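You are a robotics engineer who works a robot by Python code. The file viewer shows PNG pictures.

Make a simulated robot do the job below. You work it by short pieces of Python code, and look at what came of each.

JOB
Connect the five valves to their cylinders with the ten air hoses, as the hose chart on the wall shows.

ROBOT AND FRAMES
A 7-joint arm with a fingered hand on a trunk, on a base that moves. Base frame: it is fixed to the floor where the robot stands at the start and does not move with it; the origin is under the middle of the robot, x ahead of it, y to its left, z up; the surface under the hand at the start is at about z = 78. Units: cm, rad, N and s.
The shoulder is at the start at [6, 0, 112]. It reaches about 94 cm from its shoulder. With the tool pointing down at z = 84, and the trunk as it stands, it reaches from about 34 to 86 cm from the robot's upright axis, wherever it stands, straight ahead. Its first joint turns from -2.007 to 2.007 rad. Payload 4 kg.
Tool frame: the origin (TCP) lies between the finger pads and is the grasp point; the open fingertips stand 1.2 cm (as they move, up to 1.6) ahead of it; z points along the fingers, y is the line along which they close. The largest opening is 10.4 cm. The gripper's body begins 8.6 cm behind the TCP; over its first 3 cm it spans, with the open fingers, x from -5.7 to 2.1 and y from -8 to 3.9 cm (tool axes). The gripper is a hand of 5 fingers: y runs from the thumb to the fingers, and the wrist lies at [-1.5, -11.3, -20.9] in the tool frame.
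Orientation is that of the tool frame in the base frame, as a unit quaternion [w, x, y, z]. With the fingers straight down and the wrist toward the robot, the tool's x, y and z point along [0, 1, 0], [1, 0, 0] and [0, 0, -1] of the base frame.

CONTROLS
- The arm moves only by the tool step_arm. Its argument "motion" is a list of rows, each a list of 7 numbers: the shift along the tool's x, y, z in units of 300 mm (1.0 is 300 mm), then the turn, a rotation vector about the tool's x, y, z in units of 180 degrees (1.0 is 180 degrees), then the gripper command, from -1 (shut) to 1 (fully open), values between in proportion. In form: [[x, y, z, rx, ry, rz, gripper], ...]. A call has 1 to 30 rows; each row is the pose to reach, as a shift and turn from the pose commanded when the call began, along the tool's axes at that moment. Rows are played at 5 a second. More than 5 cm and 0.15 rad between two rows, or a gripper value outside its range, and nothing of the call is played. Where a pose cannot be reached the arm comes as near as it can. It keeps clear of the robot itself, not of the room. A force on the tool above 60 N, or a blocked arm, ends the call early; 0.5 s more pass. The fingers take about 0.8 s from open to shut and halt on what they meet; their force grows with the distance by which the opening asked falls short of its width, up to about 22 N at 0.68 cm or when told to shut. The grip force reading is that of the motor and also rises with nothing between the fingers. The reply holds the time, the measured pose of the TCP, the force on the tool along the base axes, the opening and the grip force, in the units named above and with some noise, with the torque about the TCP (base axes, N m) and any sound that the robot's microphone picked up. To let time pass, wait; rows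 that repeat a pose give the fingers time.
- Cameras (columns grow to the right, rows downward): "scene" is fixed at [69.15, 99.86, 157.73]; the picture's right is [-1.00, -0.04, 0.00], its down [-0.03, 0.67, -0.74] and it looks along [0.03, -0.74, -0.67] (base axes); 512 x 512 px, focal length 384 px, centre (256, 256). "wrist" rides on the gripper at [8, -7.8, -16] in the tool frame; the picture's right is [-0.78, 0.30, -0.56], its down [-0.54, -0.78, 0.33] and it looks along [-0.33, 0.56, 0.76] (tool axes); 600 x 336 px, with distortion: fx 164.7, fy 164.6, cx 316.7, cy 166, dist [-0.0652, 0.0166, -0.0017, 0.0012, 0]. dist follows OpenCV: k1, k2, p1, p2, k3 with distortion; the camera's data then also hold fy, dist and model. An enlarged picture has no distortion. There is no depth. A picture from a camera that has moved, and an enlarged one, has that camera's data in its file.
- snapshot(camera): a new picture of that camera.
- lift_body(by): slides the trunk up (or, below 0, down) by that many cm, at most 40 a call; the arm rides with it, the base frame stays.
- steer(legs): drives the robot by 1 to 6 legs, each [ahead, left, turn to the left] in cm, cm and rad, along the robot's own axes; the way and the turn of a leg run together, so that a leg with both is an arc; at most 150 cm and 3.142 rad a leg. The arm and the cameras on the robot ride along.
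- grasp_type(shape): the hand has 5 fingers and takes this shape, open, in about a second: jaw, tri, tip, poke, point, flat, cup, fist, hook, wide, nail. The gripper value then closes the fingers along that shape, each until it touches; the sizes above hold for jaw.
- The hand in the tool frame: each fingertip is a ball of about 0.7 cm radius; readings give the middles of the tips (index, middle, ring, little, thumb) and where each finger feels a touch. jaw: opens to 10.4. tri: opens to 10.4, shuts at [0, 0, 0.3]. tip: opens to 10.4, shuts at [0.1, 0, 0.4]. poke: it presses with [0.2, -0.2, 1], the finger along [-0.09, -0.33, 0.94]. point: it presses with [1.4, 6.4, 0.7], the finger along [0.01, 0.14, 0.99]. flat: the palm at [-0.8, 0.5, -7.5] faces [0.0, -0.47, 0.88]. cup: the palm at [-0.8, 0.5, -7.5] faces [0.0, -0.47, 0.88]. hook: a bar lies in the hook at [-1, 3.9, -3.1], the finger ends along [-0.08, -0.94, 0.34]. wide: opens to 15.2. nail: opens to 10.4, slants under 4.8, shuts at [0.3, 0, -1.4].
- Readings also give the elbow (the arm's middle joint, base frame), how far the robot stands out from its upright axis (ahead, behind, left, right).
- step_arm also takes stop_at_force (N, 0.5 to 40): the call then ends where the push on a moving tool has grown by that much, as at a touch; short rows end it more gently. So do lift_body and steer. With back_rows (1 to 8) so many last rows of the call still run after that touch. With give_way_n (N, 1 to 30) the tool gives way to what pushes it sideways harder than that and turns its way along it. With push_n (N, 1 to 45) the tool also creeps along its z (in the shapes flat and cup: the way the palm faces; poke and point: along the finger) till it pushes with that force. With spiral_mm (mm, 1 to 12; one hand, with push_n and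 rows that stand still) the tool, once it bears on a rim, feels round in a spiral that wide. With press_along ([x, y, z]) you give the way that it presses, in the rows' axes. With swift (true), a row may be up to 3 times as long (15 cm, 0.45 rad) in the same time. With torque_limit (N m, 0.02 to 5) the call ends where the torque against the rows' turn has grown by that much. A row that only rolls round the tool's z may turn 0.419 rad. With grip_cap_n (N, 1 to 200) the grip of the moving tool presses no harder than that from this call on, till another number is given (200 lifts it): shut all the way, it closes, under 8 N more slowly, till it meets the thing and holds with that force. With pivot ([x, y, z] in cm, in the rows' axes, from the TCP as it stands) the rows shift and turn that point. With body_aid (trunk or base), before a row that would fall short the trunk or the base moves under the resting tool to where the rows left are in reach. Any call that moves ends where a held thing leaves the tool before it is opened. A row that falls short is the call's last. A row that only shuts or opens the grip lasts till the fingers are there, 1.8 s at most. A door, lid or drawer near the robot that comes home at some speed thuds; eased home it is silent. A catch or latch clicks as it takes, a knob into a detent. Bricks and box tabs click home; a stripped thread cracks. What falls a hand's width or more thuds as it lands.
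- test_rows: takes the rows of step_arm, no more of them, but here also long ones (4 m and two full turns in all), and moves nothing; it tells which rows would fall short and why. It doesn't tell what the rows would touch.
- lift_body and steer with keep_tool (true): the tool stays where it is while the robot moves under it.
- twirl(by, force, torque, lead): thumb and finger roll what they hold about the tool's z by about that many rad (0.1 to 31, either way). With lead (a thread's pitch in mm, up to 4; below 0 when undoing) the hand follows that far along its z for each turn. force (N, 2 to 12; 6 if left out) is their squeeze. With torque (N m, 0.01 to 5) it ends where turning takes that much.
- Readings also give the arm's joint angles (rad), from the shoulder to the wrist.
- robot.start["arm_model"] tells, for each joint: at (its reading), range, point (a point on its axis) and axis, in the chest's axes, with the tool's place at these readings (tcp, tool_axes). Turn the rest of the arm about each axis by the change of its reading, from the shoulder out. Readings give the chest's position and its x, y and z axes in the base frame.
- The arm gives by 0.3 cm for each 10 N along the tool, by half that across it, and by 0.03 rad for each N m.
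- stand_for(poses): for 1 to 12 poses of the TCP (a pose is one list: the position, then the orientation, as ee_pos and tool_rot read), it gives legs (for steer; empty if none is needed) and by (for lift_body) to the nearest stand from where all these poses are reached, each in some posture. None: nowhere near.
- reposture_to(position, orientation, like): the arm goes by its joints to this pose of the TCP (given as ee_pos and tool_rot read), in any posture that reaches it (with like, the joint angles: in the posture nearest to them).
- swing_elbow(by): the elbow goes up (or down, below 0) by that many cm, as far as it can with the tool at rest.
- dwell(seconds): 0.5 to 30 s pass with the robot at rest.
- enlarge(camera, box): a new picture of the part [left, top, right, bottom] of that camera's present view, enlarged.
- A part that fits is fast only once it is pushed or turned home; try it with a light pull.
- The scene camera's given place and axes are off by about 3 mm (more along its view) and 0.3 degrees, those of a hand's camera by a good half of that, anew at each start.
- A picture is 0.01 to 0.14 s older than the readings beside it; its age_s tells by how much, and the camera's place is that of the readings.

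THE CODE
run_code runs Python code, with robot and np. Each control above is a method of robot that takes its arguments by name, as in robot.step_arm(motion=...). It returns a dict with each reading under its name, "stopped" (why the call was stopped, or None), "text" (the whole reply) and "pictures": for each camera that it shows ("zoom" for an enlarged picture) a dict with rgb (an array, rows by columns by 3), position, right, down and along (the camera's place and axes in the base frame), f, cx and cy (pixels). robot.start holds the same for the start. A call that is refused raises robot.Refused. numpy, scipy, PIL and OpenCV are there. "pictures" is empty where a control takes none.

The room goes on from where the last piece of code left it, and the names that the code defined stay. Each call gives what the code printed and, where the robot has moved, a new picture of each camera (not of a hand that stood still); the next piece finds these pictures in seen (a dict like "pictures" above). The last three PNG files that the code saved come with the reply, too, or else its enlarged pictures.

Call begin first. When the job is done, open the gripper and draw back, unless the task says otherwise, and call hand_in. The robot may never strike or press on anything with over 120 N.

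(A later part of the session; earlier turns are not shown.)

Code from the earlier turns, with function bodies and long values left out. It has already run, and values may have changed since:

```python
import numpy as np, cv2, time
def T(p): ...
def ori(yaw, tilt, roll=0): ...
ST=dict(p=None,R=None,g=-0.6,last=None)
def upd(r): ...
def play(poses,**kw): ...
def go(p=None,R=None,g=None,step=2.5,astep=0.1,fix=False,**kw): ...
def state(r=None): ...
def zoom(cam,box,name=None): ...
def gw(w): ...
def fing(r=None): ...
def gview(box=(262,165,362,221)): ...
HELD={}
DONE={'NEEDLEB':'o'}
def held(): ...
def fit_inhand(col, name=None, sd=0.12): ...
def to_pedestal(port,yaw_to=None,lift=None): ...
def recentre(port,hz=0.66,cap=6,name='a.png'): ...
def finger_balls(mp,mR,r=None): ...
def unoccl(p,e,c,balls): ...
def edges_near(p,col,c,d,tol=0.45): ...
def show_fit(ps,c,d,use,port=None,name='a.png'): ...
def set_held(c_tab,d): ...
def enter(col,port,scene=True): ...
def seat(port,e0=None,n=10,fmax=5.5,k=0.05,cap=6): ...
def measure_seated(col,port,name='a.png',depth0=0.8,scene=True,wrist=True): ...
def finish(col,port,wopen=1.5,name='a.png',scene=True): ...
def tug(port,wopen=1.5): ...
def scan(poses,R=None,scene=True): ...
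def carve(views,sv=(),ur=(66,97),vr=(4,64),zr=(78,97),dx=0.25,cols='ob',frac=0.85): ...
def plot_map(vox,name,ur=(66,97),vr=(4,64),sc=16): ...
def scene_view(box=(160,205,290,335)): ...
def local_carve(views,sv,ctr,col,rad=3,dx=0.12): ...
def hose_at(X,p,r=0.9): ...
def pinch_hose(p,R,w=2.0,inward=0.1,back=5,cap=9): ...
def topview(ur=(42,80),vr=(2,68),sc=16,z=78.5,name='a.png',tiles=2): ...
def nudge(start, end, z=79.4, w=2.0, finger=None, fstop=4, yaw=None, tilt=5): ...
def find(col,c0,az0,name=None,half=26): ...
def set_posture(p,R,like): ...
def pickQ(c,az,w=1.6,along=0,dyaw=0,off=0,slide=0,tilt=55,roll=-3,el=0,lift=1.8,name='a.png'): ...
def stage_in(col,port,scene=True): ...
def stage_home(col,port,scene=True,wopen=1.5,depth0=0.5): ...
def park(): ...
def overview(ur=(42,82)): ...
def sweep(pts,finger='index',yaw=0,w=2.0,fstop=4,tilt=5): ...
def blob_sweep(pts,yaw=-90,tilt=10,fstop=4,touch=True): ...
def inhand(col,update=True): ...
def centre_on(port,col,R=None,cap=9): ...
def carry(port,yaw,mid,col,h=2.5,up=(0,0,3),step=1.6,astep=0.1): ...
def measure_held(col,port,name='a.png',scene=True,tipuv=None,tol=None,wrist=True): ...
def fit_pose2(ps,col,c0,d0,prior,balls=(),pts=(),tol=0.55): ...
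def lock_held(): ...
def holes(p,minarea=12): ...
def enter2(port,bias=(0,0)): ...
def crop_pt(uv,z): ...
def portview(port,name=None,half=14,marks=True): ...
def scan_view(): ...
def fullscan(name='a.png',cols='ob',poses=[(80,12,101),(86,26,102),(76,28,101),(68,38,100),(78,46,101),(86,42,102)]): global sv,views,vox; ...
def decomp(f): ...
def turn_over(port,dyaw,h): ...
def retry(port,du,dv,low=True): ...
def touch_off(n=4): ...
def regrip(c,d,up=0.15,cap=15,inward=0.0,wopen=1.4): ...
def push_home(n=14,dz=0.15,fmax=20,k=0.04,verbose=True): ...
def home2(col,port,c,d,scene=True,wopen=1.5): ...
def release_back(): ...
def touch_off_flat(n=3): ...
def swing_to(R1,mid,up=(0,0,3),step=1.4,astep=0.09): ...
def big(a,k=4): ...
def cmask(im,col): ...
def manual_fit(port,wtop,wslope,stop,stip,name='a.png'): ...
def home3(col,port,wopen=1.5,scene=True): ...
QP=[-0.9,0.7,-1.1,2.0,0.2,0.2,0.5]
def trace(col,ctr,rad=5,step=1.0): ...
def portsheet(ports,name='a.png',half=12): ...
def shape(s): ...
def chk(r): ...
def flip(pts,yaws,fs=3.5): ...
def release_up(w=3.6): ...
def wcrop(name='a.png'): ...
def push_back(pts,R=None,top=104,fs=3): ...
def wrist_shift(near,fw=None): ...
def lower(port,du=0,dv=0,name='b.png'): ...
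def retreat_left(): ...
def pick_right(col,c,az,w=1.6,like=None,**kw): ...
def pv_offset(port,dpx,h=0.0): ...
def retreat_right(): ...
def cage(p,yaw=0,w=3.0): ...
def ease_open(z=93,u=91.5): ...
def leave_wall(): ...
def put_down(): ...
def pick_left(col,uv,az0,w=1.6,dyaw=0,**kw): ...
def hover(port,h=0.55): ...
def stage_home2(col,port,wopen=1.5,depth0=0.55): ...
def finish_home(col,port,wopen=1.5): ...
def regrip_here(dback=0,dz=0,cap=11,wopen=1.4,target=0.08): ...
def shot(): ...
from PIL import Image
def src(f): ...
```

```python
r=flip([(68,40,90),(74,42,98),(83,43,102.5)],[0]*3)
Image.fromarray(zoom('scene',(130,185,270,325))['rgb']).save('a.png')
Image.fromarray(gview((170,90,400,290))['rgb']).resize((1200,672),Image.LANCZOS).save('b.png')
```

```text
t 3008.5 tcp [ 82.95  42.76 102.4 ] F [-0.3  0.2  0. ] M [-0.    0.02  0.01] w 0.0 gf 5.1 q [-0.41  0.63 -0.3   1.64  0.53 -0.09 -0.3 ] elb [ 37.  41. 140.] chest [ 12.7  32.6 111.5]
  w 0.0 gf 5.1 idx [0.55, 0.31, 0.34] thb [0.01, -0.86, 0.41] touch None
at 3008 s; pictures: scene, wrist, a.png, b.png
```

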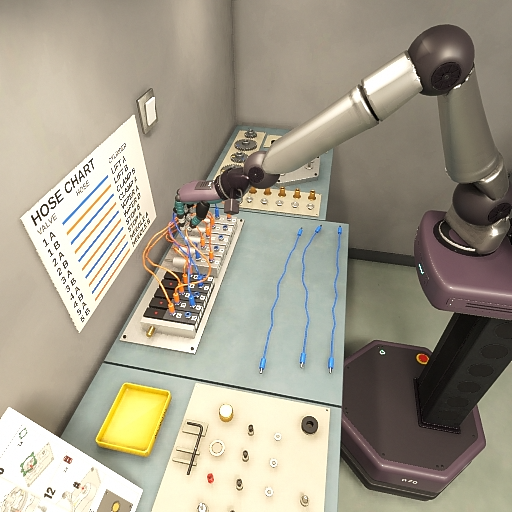

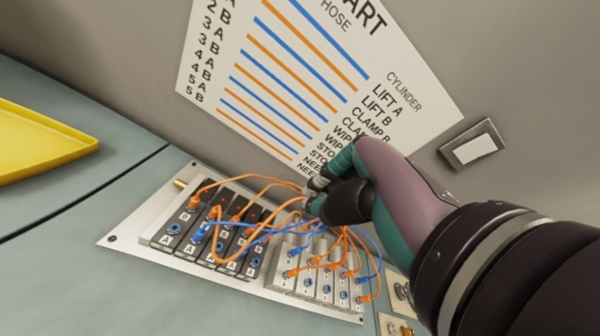

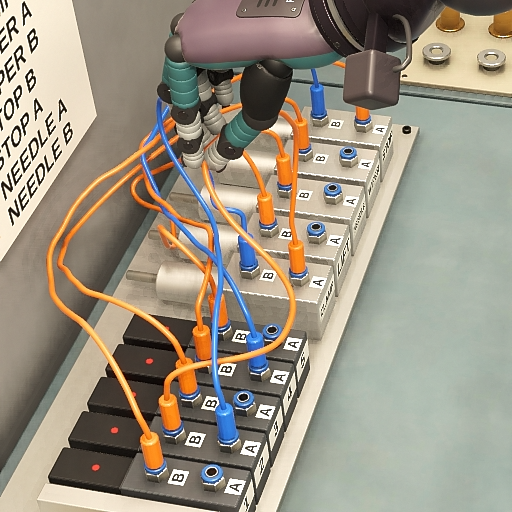

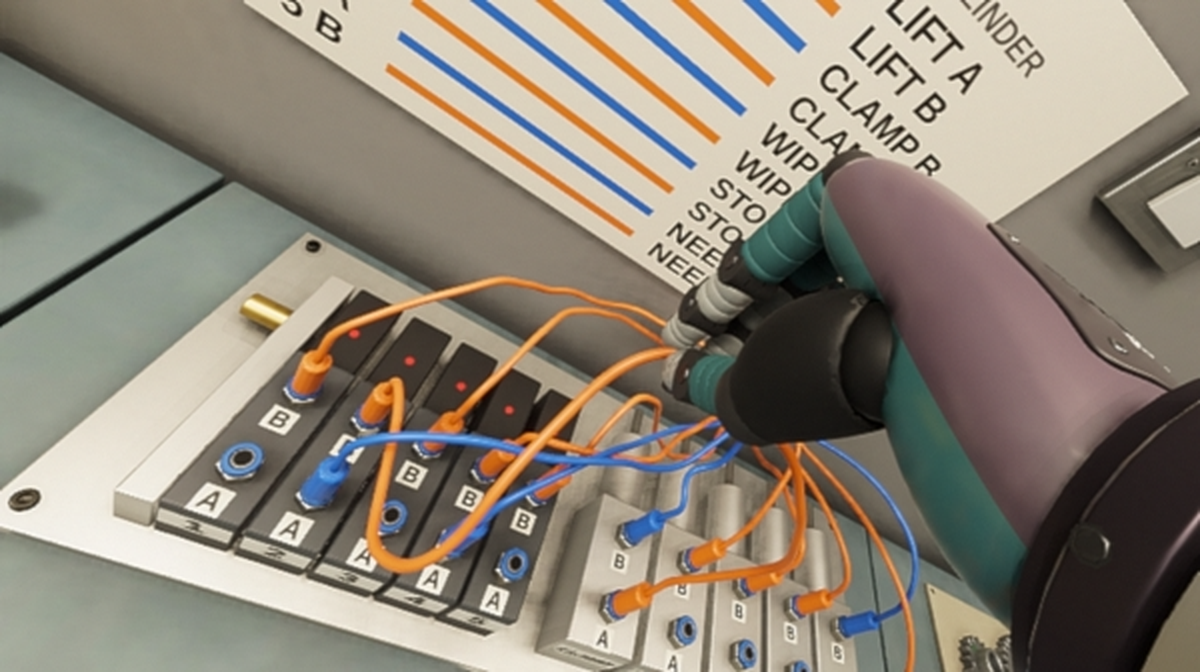

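```python
r=flip([(89,42.5,102),(92.6,42,97),(92.8,42,92),(92.8,42,88.5)],[0]*4)
upd(robot.dwell(seconds=1))
Image.fromarray(zoom('scene',(130,195,260,325))['rgb']).save('a.png')
Image.fromarray(gview((120,90,400,320))['rgb']).resize((1200,672),Image.LANCZOS).save('b.png')
```

```text
t 3017.2 tcp [92.7  41.98 88.35] F [-0.3 -0.2  0.7] M [-0.02 -0.   -0.01] w 0.0 gf 5.3 q [-0.21  1.09 -0.12  1.23  0.46 -0.17 -0.28] elb [ 49.  39. 128.] chest [ 12.7  32.4 111.5]
  w 0.0 gf 5.3 idx [0.55, 0.31, 0.34] thb [0.01, -0.86, 0.41] touch None
at 3018 s; pictures: scene, wrist, a.png, b.png
```

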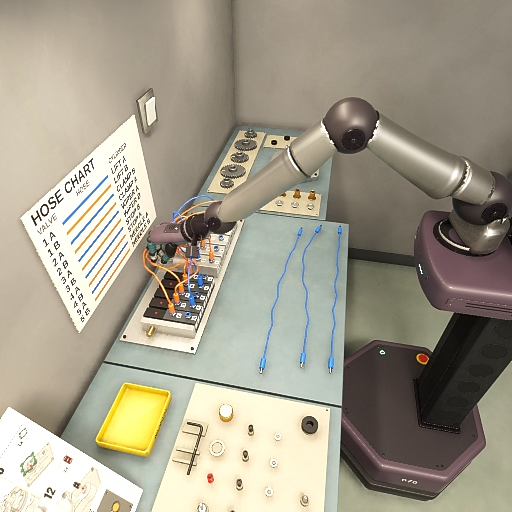

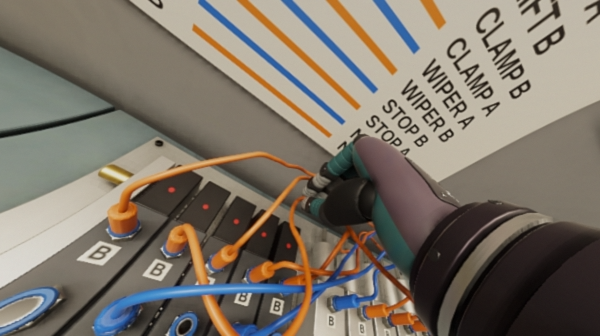

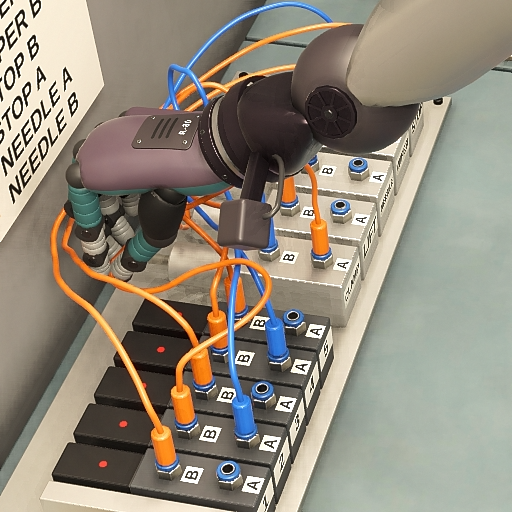

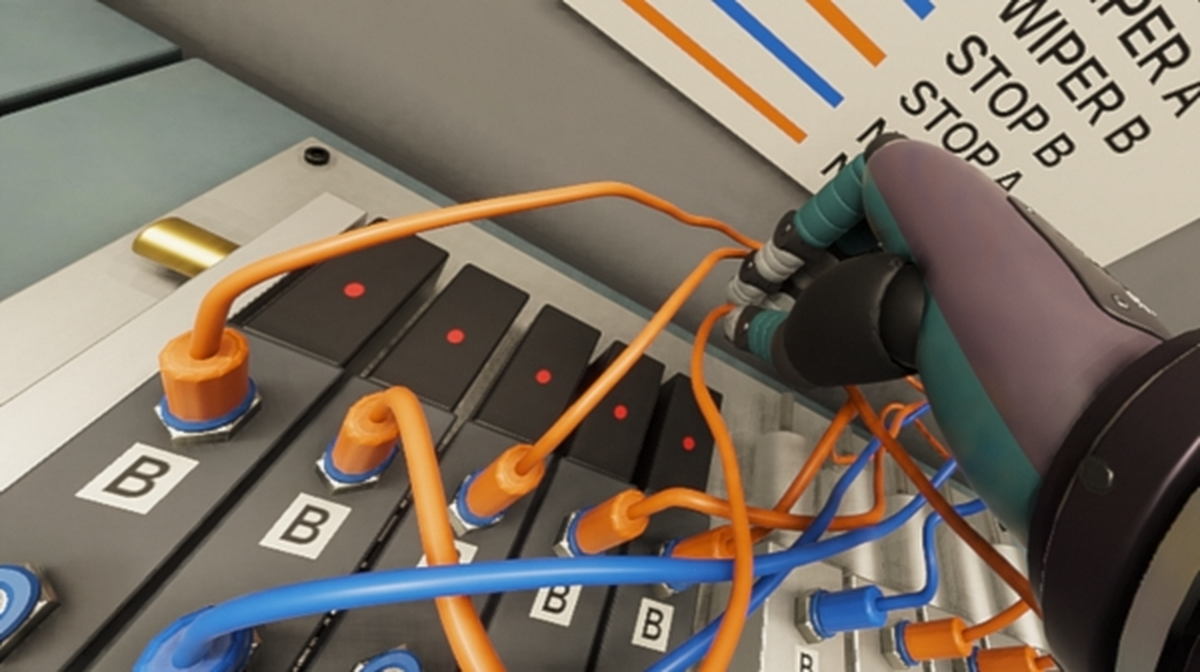

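```python
upd(robot.dwell(seconds=2))
r=go((92,42,91),ori(0,0,-14),step=1.0,stop_at_force=3)
play([(ST['p'],ST['R'],gw(4.5))]*4); upd(robot.dwell(seconds=1)); state()
Image.fromarray(zoom('scene',(130,205,240,315))['rgb']).save('a.png')
Image.fromarray(gview((200,110,400,300))['rgb']).resize((1200,672),Image.LANCZOS).save('b.png')
```

```text
t 3024.7 tcp [92.08 42.01 90.73] F [ 0.1 -0.1 -0.2] M [ 0.   -0.03  0.02] w 4.65 gf 0.0 q [-0.28  1.04 -0.25  1.2   0.52  0.04 -0.26] elb [ 48.  41. 129.] chest [ 12.7  32.4 111.5]
at 3025 s; pictures: scene, wrist, a.png, b.png
```

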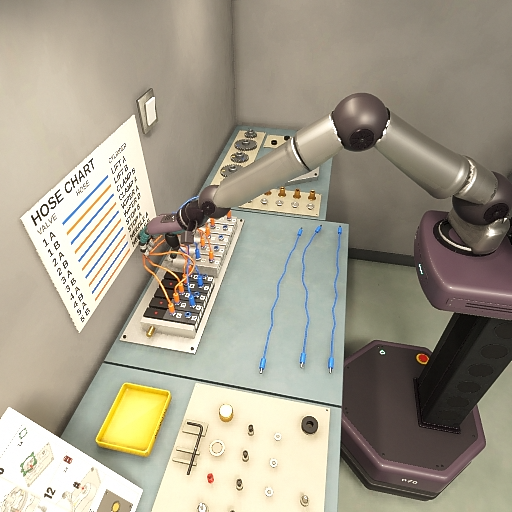

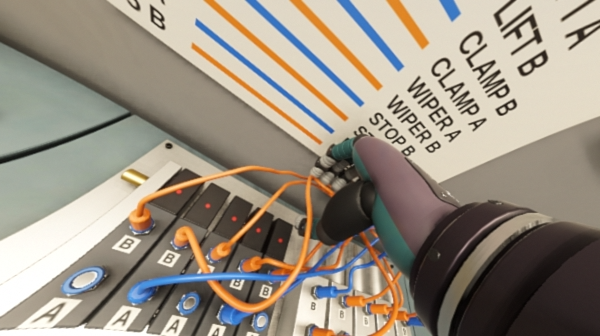

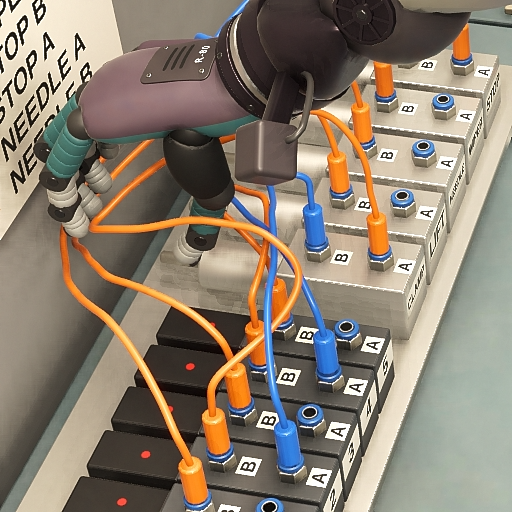

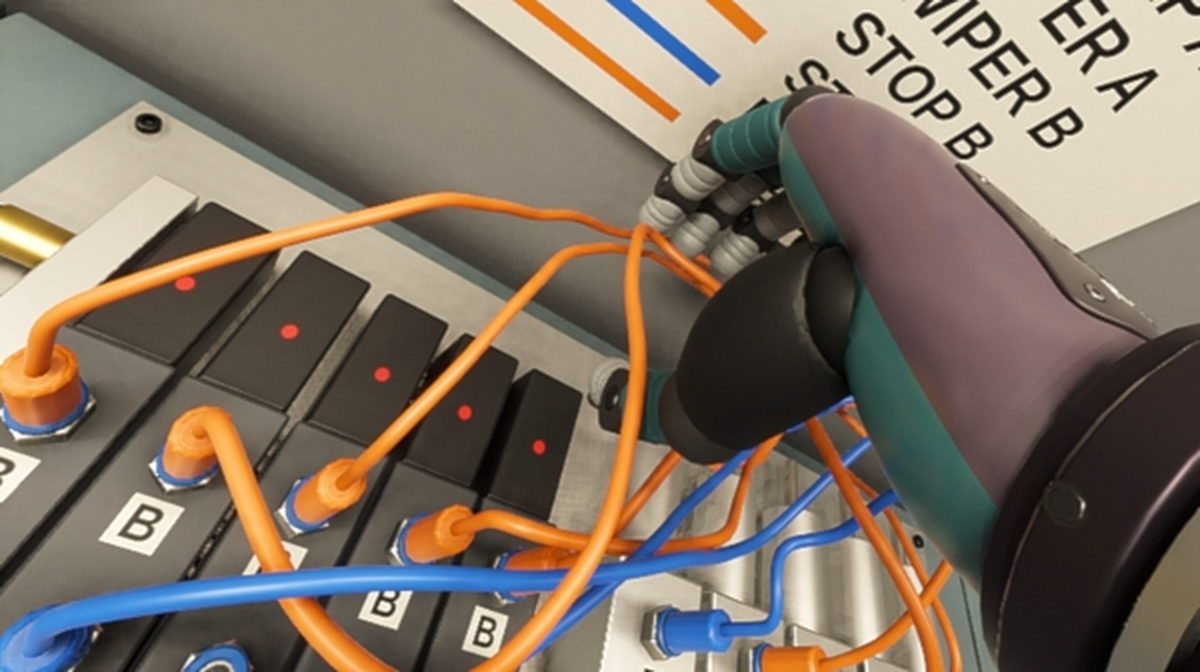

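```python
r=go((91.8,42,92.5),ori(0,0,-30),gw(5.3),step=0.6,astep=0.06,stop_at_force=2.5); state()
i0=zoom('scene',(130,195,250,315))['rgb']
if not r['stopped']:
    r=go((91.8,42,98),step=0.6,stop_at_force=2.3); state()
i1=zoom('scene',(130,195,250,315))['rgb']
Image.fromarray(np.hstack([i0,i1])).save('a.png')
Image.fromarray(gview((200,110,400,300))['rgb']).resize((1200,672),Image.LANCZOS).save('b.png')
```

```text
t 3026.3 tcp [91.82 41.8  92.48] F [ 0.1  0.4 -0.3] M [-0.02  0.03  0.01] w 5.36 gf 0.1 q [-0.13  1.    0.03  1.39  0.36 -0.44 -0.29] elb [ 48.  36. 130.] chest [ 12.7  32.4 111.4]
t 3029.1 tcp [91.79 42.   97.9 ] F [ 0.6 -0.2 -0.5] M [ 0.01 -0.01 -0.01] w 5.36 gf 0.1 q [-0.16  0.89 -0.01  1.4   0.42 -0.33 -0.32] elb [ 45.  36. 133.] chest [ 12.7  32.4 111.4]
at 3029 s; pictures: scene, wrist, a.png, b.png
```

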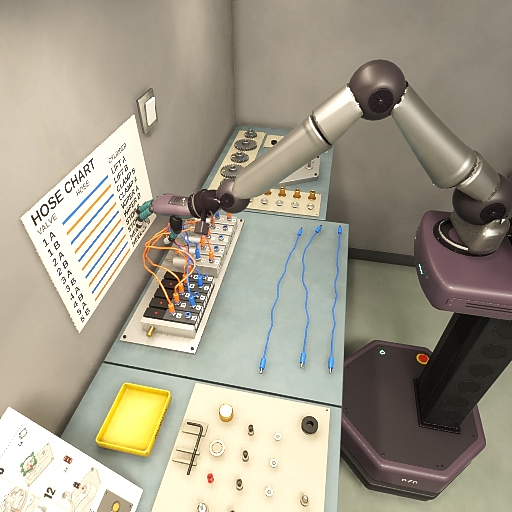

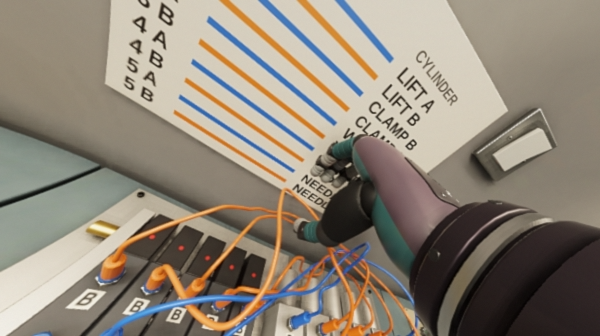

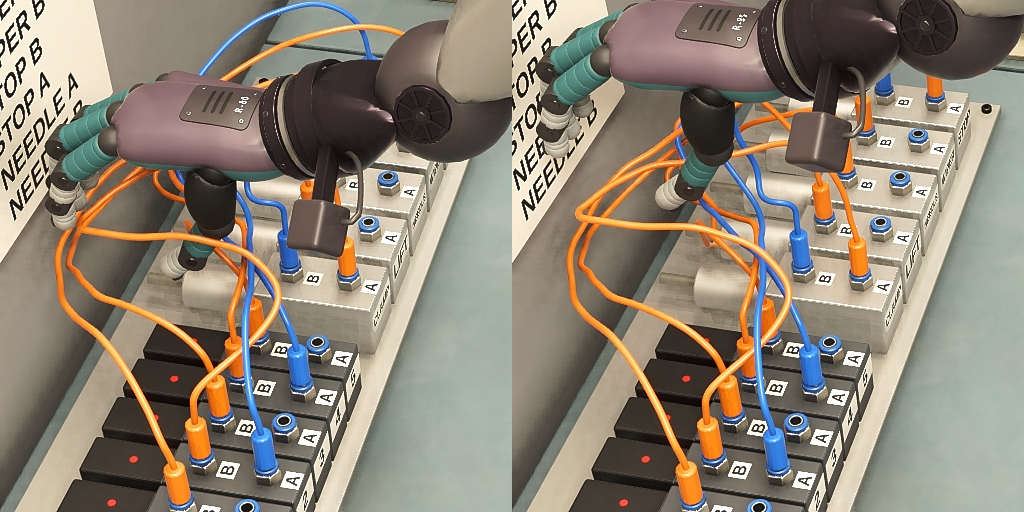

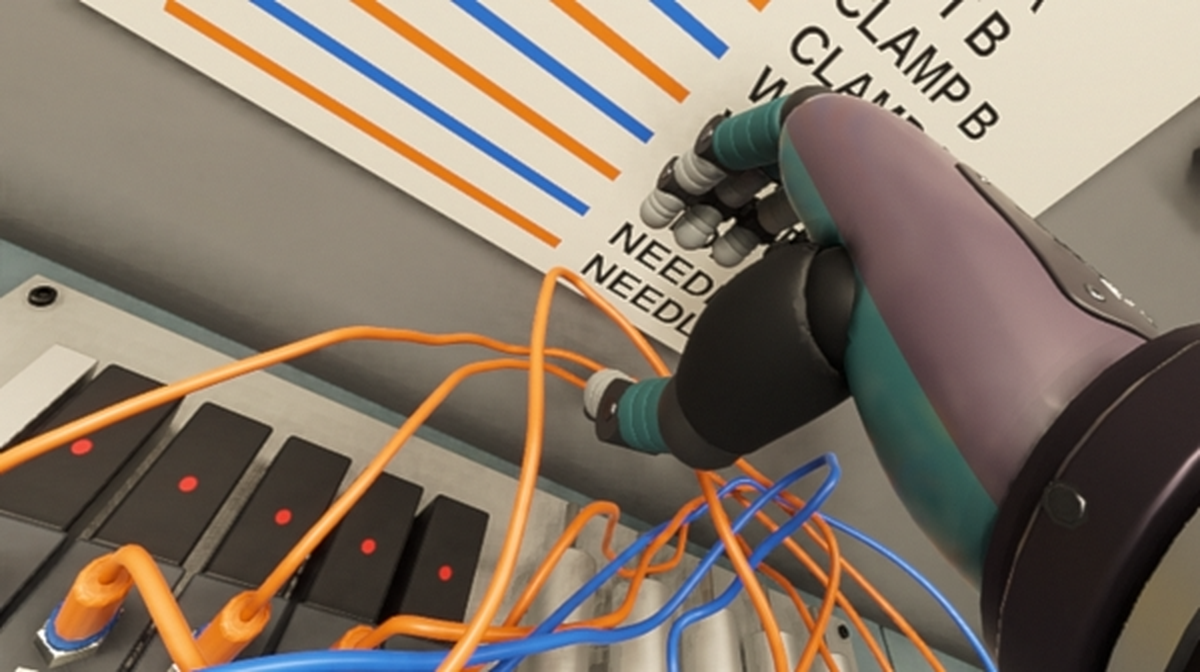

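```python
leave_wall(); state()
set_posture((62,10,112),ori(-40,20),QP)
fullscan(cols='ob',poses=[(76,22,107),(66,30,103),(64,44,103),(74,54,106),(80,42,108),(72,38,105)])
topview(name='c.png')
```

```text
t 3048.2 tcp [ 64.05   4.24 105.7 ] F [-0.8 -0.9  0.1] M [ 0.   -0.02  0.01] w 1.66 gf 0.0 q [ 0.26  0.41 -0.57  1.79  1.11  0.58 -0.75] elb [ 32.  29. 143.] chest [ 12.6  32.4 111.4]
at 3067 s; pictures: scene, wrist, a.png, b.png, c.png
```

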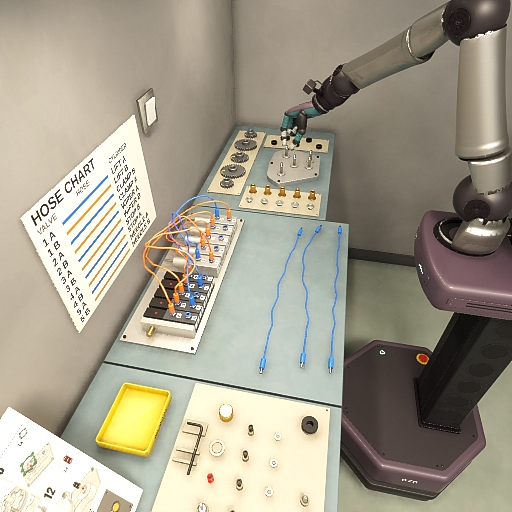

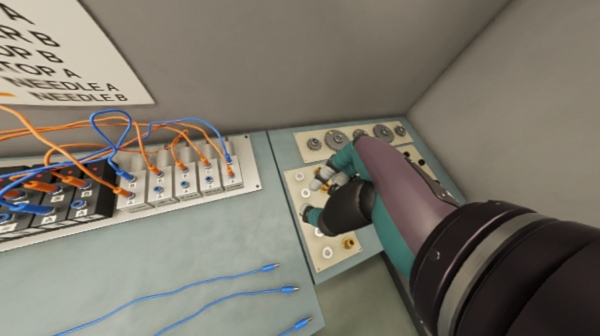

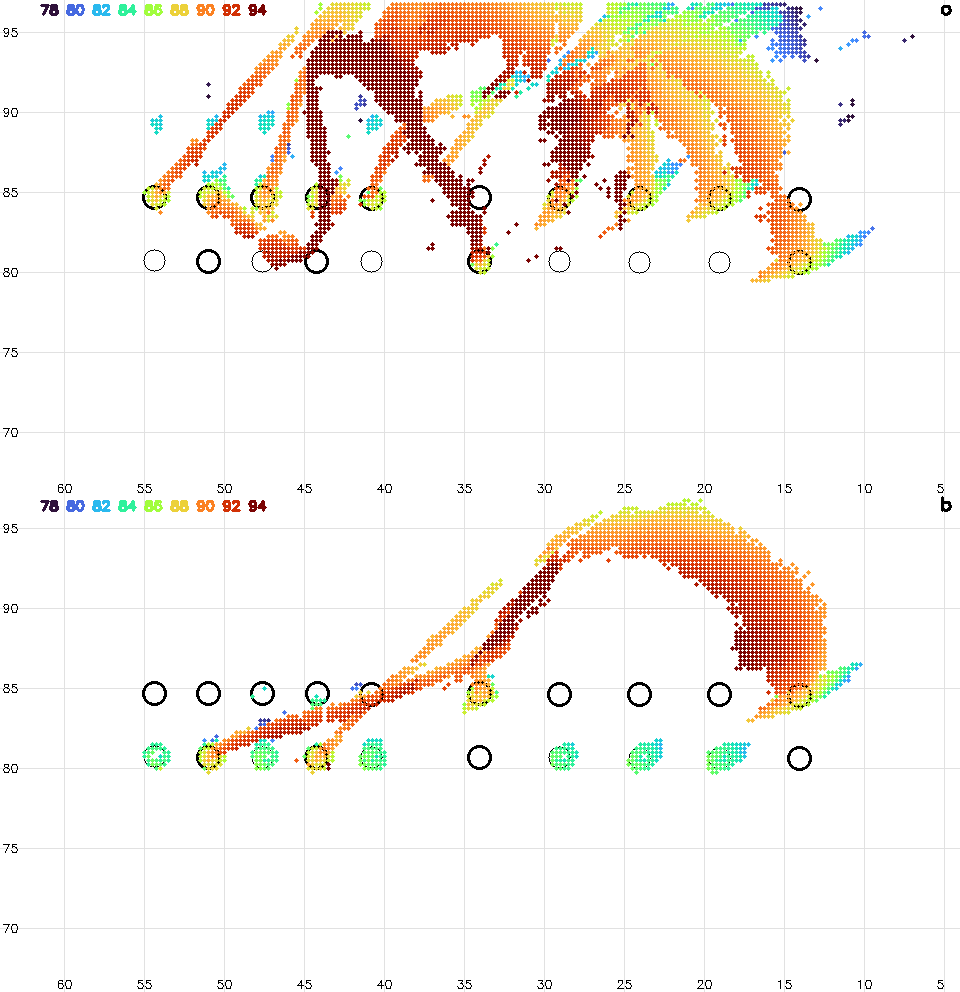

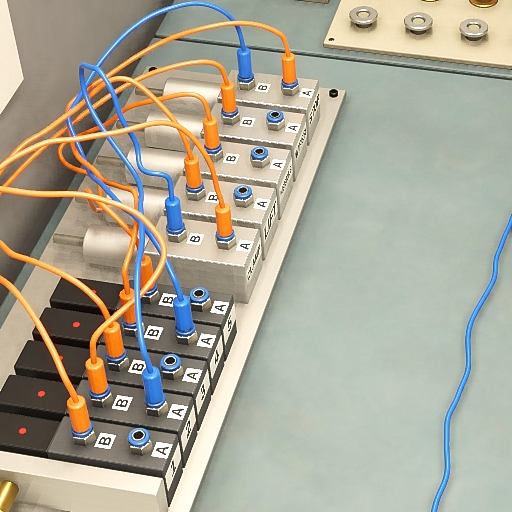

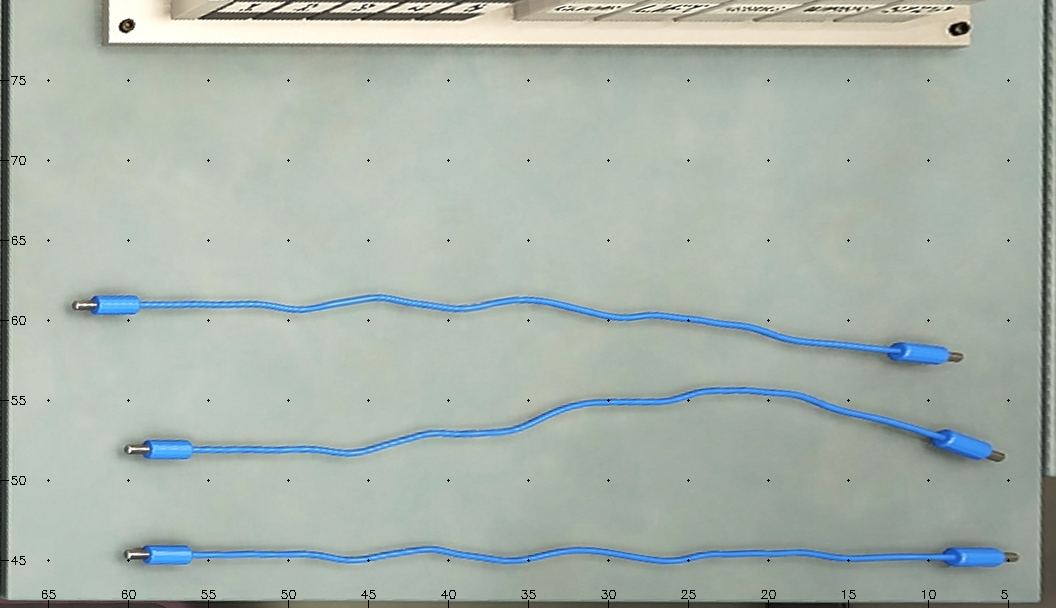

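```python
print(DONE)
ok=pick_left('b',(60.9,60.6),90); state()
```

```text
{'NEEDLEB': 'o', '5B': 'o', '3B': 'o', 'WIPERB': 'o', '4B': 'o', 'STOPA': 'o', '4A': 'b', 'STOPB': 'b', '1B': 'o', 'LIFTB': 'o', '2B': 'o', '2A': 'b', 'CLAMPB': 'b', 'CLAMPA': 'o'}
plug [60.91 60.82 78.6 ] az 90.6 el 0 res 0.8
t 3073.1 tcp [57.91 57.92 95.98] F [-0.2 -0.1  0.5] M [ 0.   -0.01 -0.01] w 1.68 gf 0.0 q [-0.52  0.97 -0.52  1.45  1.14  1.87  2.49] elb [ 44.  47. 131.] chest [ 12.7  32.7 111.5]
STOPPED: stopped in row 15: the force on the tool changed by as much as was asked; the commanded pose now lies on the row's line, as far along as the tool got
 down [-0.19  0.07  0.14] [78.76, 78.79] [-0.3 -0.9  2.1] [None, None, None, None, [0.3, -1.96, 1.25]]
 shut [78.77, 78.75] [0.2 0.4 0.9] 0.41
 pressed 3 [78.62, 78.66] [-0.1  0.6  8.2]
  w 0.47 gf 2.2 idx [-0.02, 1.1, 0.45] thb [-0.13, -1.2, 0.31] touch [[0.33, 1.2, 1.03], None, None, None, [0.04, -1.03, 0.69]]
  w 0.53 gf 3.4 idx [0.13, 1.03, 0.53] thb [0.02, -1.23, 0.26] touch [[0.21, 0.5, 0.53], None, None, None, [0.18, -0.71, 0.38]]
 spread 2.26
True
  w 0.44 gf 3.2 idx [0.09, 0.98, 0.45] thb [-0.12, -1.34, 0.29] touch [[0.19, 0.5, 0.57], None, None, None, [0.08, -0.74, 0.42]]
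  inhand off 0.16 angle 44.1 c [ 0.42 -0.03  0.15] gf 3.2 w 0.44 n [115]
  touch normals [0.14 0.28] gf 2.9 w 0.55
t 3090.5 tcp [60.91 60.35 84.11] F [ 0.4 -0.   0.1] M [ 0.   -0.01  0.03] w 0.55 gf 2.9 q [-0.43  1.26 -0.38  1.22  1.17  1.74  2.48] elb [ 49.  46. 122.] chest [ 12.7  32.6 111.3]
at 3090 s; pictures: scene, wrist, c.png, a.png, b.png
```

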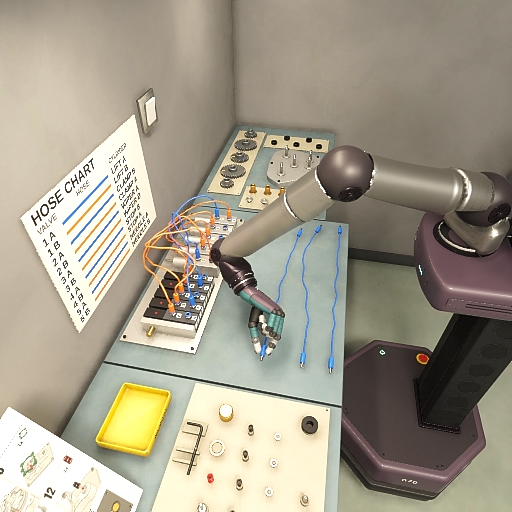

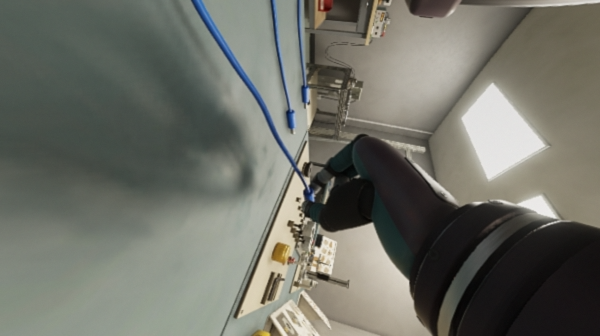

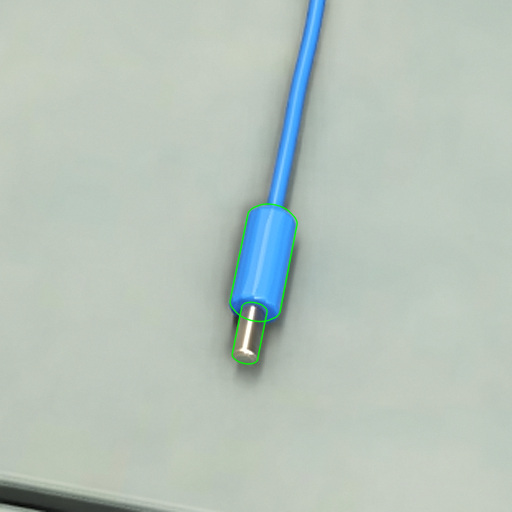

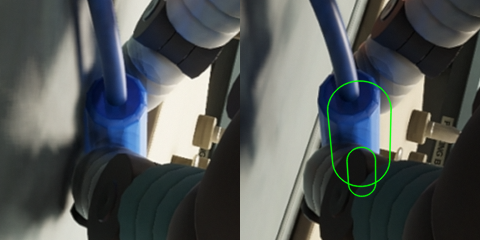

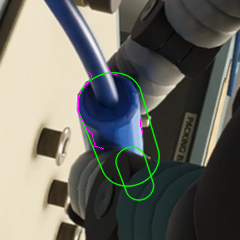

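```python
ok=carry('5A',-76,(69,49,88),'b',h=2.0,up=(-1,-1.5,3)); print(ok)
if ok:
    Image.fromarray(zoom('scene',(145,215,285,355))['rgb']).save('b.png')
    e,d=measure_held('b','5A')
```

```text
w 0.69 gf 2.7 idx [0.36, 1.09, 0.29] thb [-0.05, -1.2, 0.28] touch [[0.24, 0.54, 0.46], None, None, None, [0.08, -0.59, 0.38]]
  inhand off 0.35 angle 34.1 c [0.52 0.06 0.37] gf 2.7 w 0.69 n [104]
t 3099.5 tcp [79.92 40.59 88.75] F [-0.1  0.6 -0.3] M [0.01 0.01 0.02] w 0.68 gf 2.9 q [-1.01  1.25 -1.04  1.6   0.48  0.29  1.75] elb [ 36.  60. 122.] chest [ 12.6  32.4 111.4]
  w 0.68 gf 2.9 idx [0.09, 1.01, 0.38] thb [-0.05, -1.2, 0.28] touch [[0.2, 0.55, 0.49], None, None, None, [0.08, -0.68, 0.41]]
True
  align 3 [ 0.01  0.13 -0.16] res 0.017
  align 1 [ 0.01 -0.02  0.02] res 0.0
  tip-port [-0.31  0.12  1.8 ] lean [2.4 0.2] c [ 0.25 -0.12  0.23] d [-0.535  0.005  0.845] off 0.13 n [121, 73]
at 3100 s; pictures: scene, wrist, b.png, a.png
```

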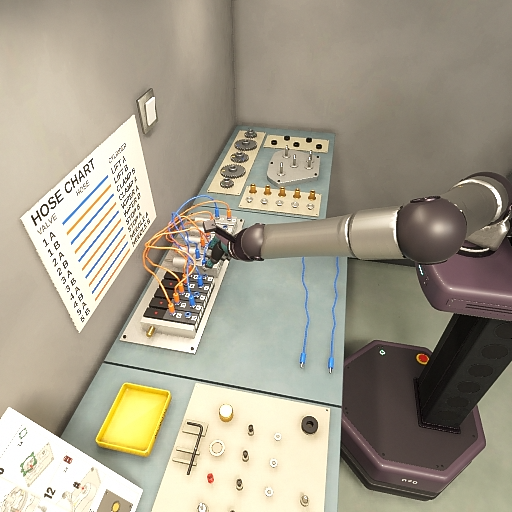

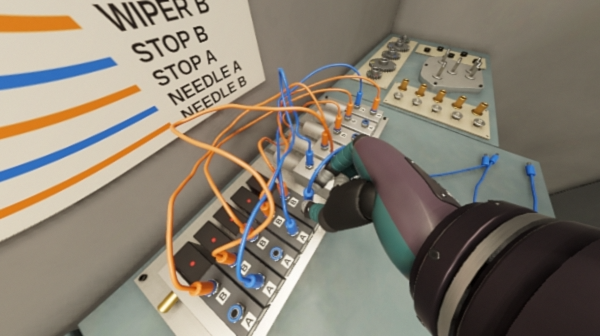

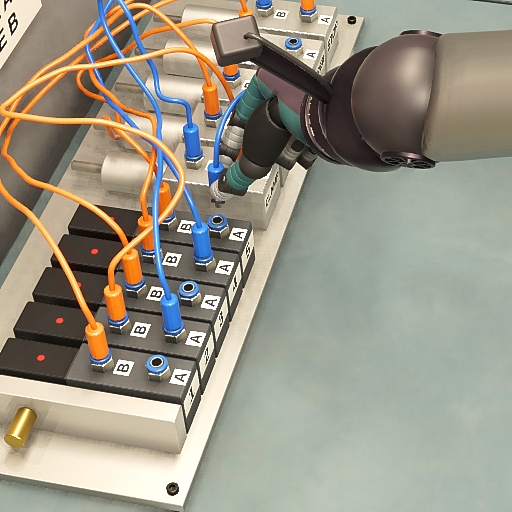

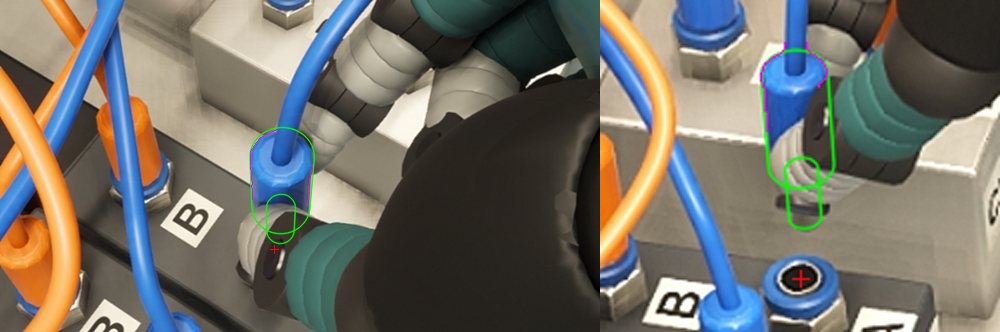

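```python
hover('5A',0.6); fing()
e,d=measure_held('b','5A')
```

```text
align 4 [-0.09  0.37 -0.13] res 0.018
[-0.12  0.28  0.62]
  w 0.37 gf 3.0 idx [0.1, 1.07, 0.45] thb [-0.08, -1.17, 0.32] touch [[0.19, 0.67, 0.45], None, None, None, [0.13, -0.65, 0.47]]
  align 4 [-0.09  0.37 -0.13] res 0.018
  align 1 [ 0.01 -0.02  0.02] res 0.0
  tip-port [-0.02  0.14  0.66] lean [-1.5  0.6] c [0.37 0.06 0.26] d [-0.557 -0.008  0.83 ] off 0.24 n [117, 65]
at 3101 s; pictures: scene, wrist, b.png, a.png
```

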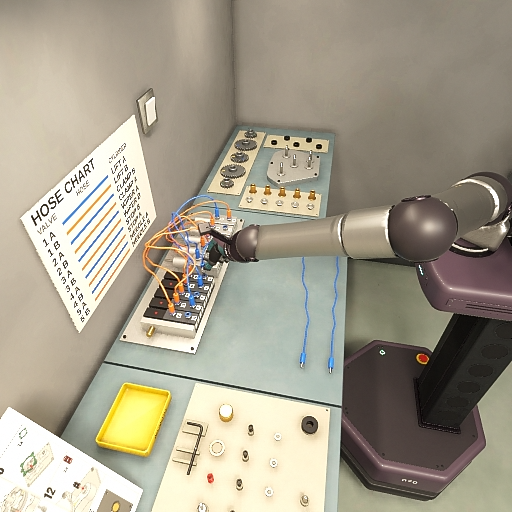

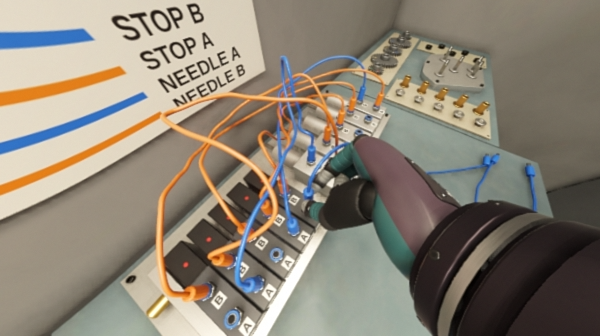

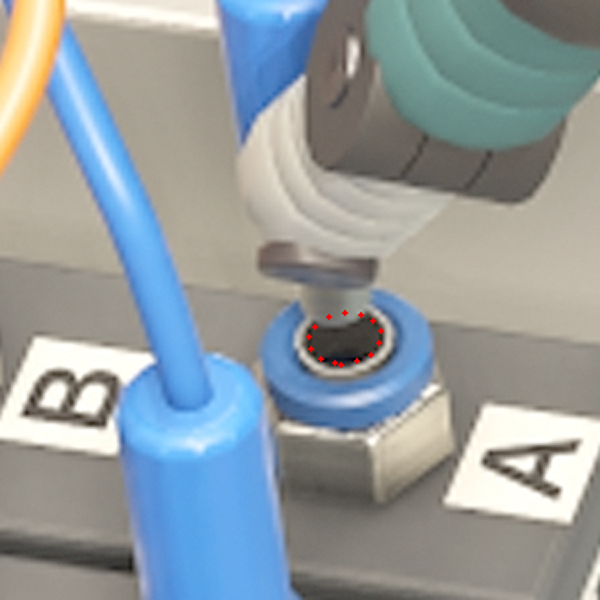

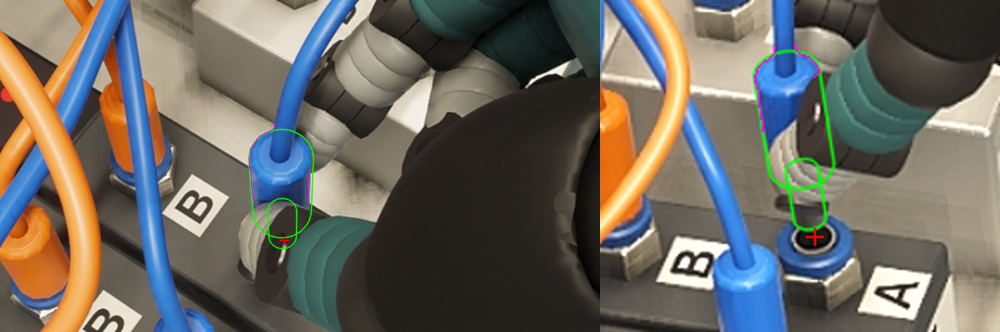

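```python
uv=pv_offset('5A',(-5,-19),0.6)
du,dv=-0.5*(uv[0]-0.02),-0.5*(uv[1]+0.14)
print(du,dv)
lower('5A',du,dv)
```

```text
J [[-57.2, -17.6, -5.6], [-8.2, 41.9, -42.3]] tip offset [-0.02  0.15]
0.018324066147640636 -0.14424617862955938
STOPPED: stopped in row 12: the force on the tool changed by as much as was asked; the commanded pose now lies on the row's line, as far along as the tool got
 lowered by 0.81 [-0.05 -0.01 -0.22] [-0.7 -0.5  0.2]
  w 0.37 gf 3.3 idx [0.1, 1.07, 0.45] thb [0.0, -1.22, 0.33] touch [[0.15, 0.53, 0.58], None, None, None, [0.09, -0.57, 0.49]]
at 3104 s; pictures: scene, wrist, b.png
```

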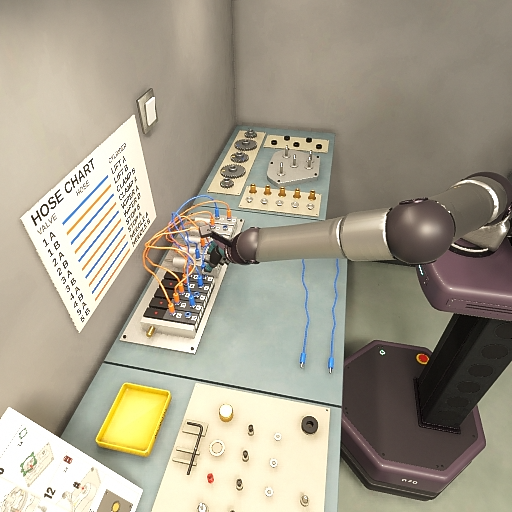

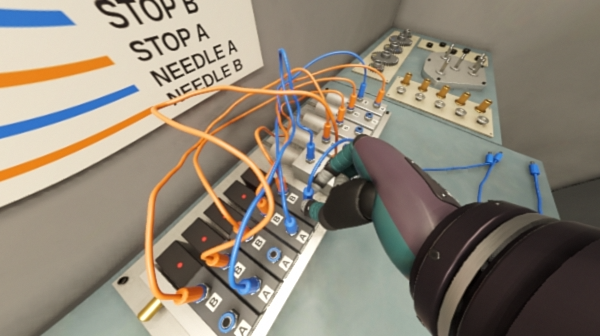

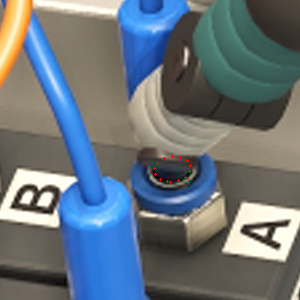

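```python
HELD['tight']=False
dep=seat('5A',(0,0),cap=6); print(dep); fing()
n,o=touch_off(2)
portview('5A','b.png',marks=False)
```

```text
seat [-0.09 -0.13 -0.19] [-0.3  0.4  2.4] 0.51 6.0 []
   seat [ 0.08 -0.14 -0.32] [ 0.1 -0.6  3.9] 0.42 6.3 []
   seat [ 0.04 -0.03 -0.56] [-0.1  0.1  3.8] 0.42 6.5 []
   seat [-0.01  0.01 -0.54] [-1.1  0.7  5.3] 0.42 6.4 []
   seat [-0.    0.01 -0.68] [-0.2  0.4  5.8] 0.42 6.1 []
0.6784161992309805
  w 0.42 gf 6.1 idx [0.11, 0.9, 0.48] thb [-0.03, -1.2, 0.25] touch [[0.27, 0.44, 0.49], None, None, None, [0.05, -0.75, 0.41]]
  touch normals [0.17 0.35] gf 5.6 w 0.42
at 3110 s; pictures: scene, wrist, b.png
```

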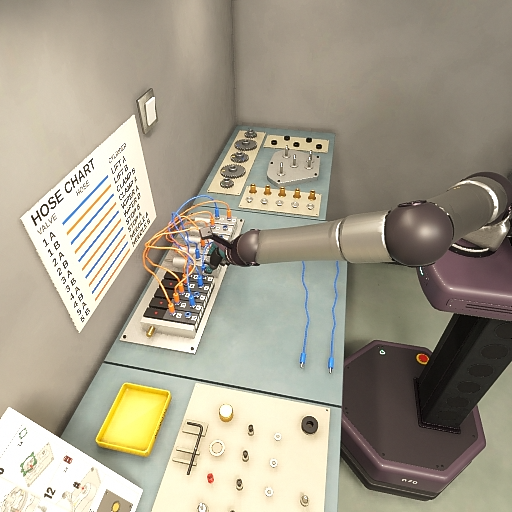

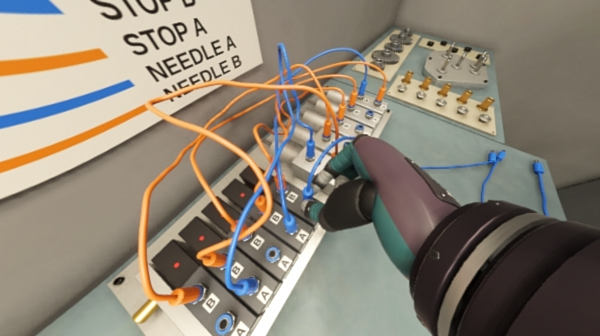

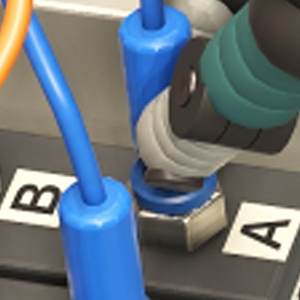

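```python
ok=stage_home2('b','5A',1.4,depth0=0.6); print(ok); state()
```

```text
align 2 [0.   0.21 0.  ] res 0.002
  align 1 [ 0.01 -0.02  0.02] res 0.0
   5A tip-port [ 0.01  0.01 -0.47] lean [-0.   1.1] n [233, 93]
  touch normals [-0.01  0.12] gf 4.1 w 0.26
  w 0.25 gf 4.8 idx [0.09, 1.08, 0.53] thb [0.0, -1.09, 0.27] touch [[0.13, 0.52, 0.49], None, None, None, [0.13, -0.61, 0.51]]
regrip failed
False
t 3119.8 tcp [80.38 40.51 86.97] F [-0.2 -0.2  0.2] M [-0.06 -0.03  0.  ] w 0.25 gf 4.8 q [-0.97  1.28 -1.02  1.55  0.48  0.32  1.74] elb [ 38.  60. 121.] chest [ 12.7  32.6 111.3]
at 3120 s; pictures: scene, wrist, a.png
```

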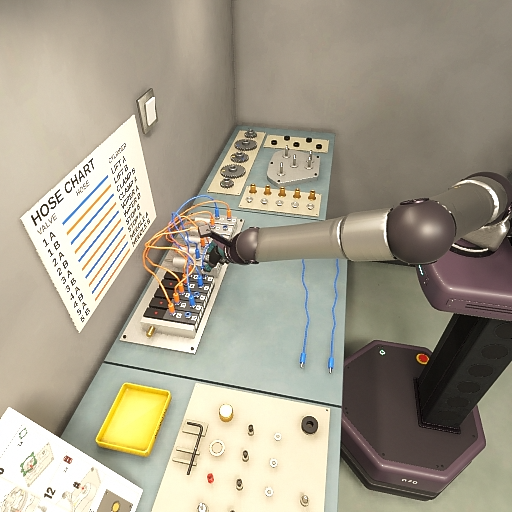

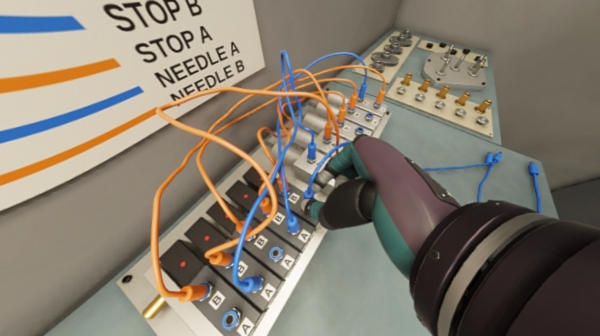

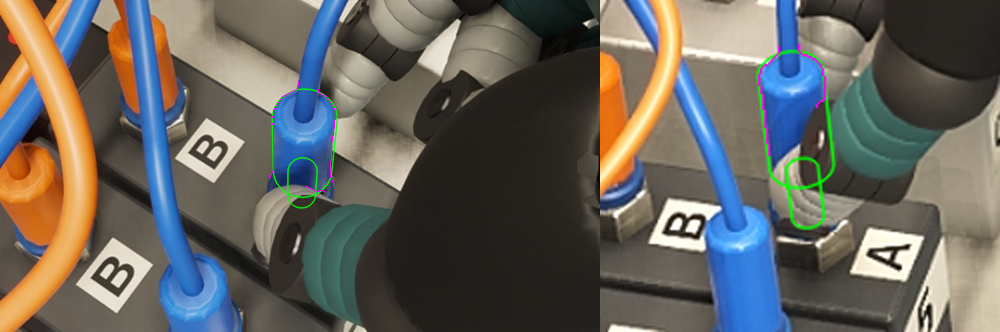

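```python
play([(ST['p'],ST['R'],-1)]*5,grip_cap_n=11); fing()
l=ST['last']
if held() and l['gripper_force']>8:
    ok=finish_home('b','5A',1.4); print(ok)
state()
```

```text
w 0.3 gf 5.3 idx [0.09, 1.08, 0.53] thb [0.0, -1.09, 0.27] touch [[0.01, 0.61, 0.45], None, None, None, [0.05, -0.56, 0.39]]
t 3121.0 tcp [80.38 40.51 86.95] F [ 0.3 -0.5  0.2] M [-0.01 -0.02  0.01] w 0.3 gf 5.3 q [-0.97  1.28 -1.02  1.55  0.48  0.32  1.74] elb [ 38.  60. 121.] chest [ 12.7  32.6 111.3]
at 3121 s; pictures: scene, wrist
```

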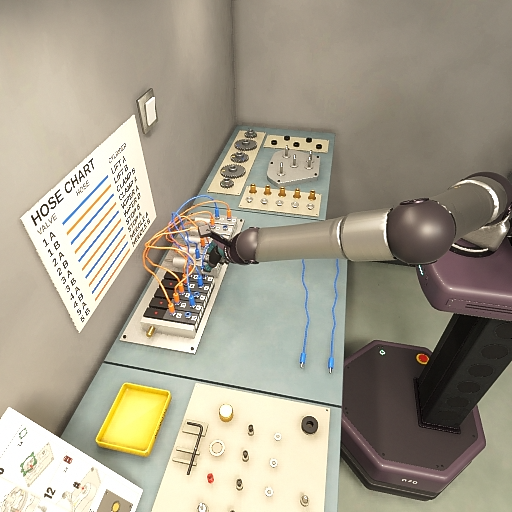

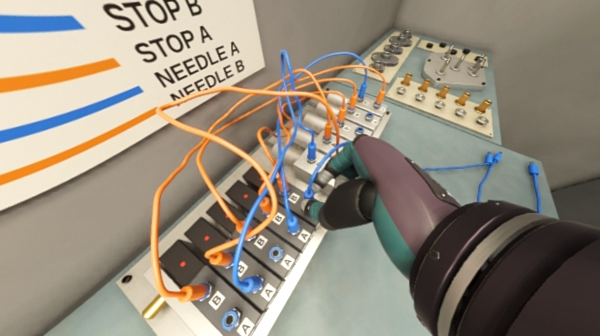

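```python
ok=regrip_here(0,0,cap=11,wopen=1.4); print(ok)
if ok:
    ok=finish_home('b','5A',1.4); print(ok)
state()
```

```text
touch normals [-0.09  0.4 ] gf 4.3 w 0.38
  w 0.5 gf 10.6 idx [0.1, 0.97, 0.46] thb [0.02, -1.17, 0.3] touch [[0.21, 0.48, 0.49], None, None, None, [0.14, -0.76, 0.33]]
True
   [80.35 40.45 86.82] tips [80.57 40.61 86.53] F [-0.5 -0.2  0.6] 0.5 11.2 []
   [80.36 40.41 86.78] tips [80.56 40.54 86.53] F [-0.3 -0.5  3.3] 0.5 11.1 []
   [80.39 40.5  86.75] tips [80.68 40.62 86.48] F [-0.1 -0.2  5.9] 0.53 10.7 []
   [80.35 40.31 86.7 ] tips [80.64 40.43 86.43] F [-1.1  0.4  6.8] 0.53 10.7 []
   [80.26 40.41 86.61] tips [80.55 40.53 86.34] F [-0.3 -0.   7.9] 0.53 11.0 []
   [80.26 40.45 86.56] tips [80.54 40.57 86.29] F [-0.6 -0.4  9.2] 0.53 11.2 []
   [80.22 40.46 86.35] tips [80.5  40.58 86.08] F [-0.6 -0.8 11.2] 0.46 10.7 []
   [80.26 40.38 86.17] tips [80.54 40.5  85.9 ] F [-0.6 -0.7 11. ] 0.46 11.1 []
   [80.24 40.4  85.95] tips [80.42 40.51 85.6 ] F [-0.9 -0.5  9.5] 0.46 11.2 ['heard: snap']
   [80.27 40.38 85.9 ] tips [80.49 40.53 85.59] F [-1.2  0.2  8.7] 0.52 11.1 []
  tug 5A True [-1.1 -0.3 -4.5] rise 0.19 []
RESULT 5A snap True tug True
True
t 3144.5 tcp [78.31 40.   87.01] F [-0.2 -0.  -0.6] M [-0.02 -0.01 -0.01] w 1.65 gf 0.2 q [-1.    1.25 -1.01  1.64  0.48  0.28  1.73] elb [ 36.  60. 122.] chest [ 12.8  32.6 111.3]
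at 3144 s; pictures: scene, wrist, c.png
```

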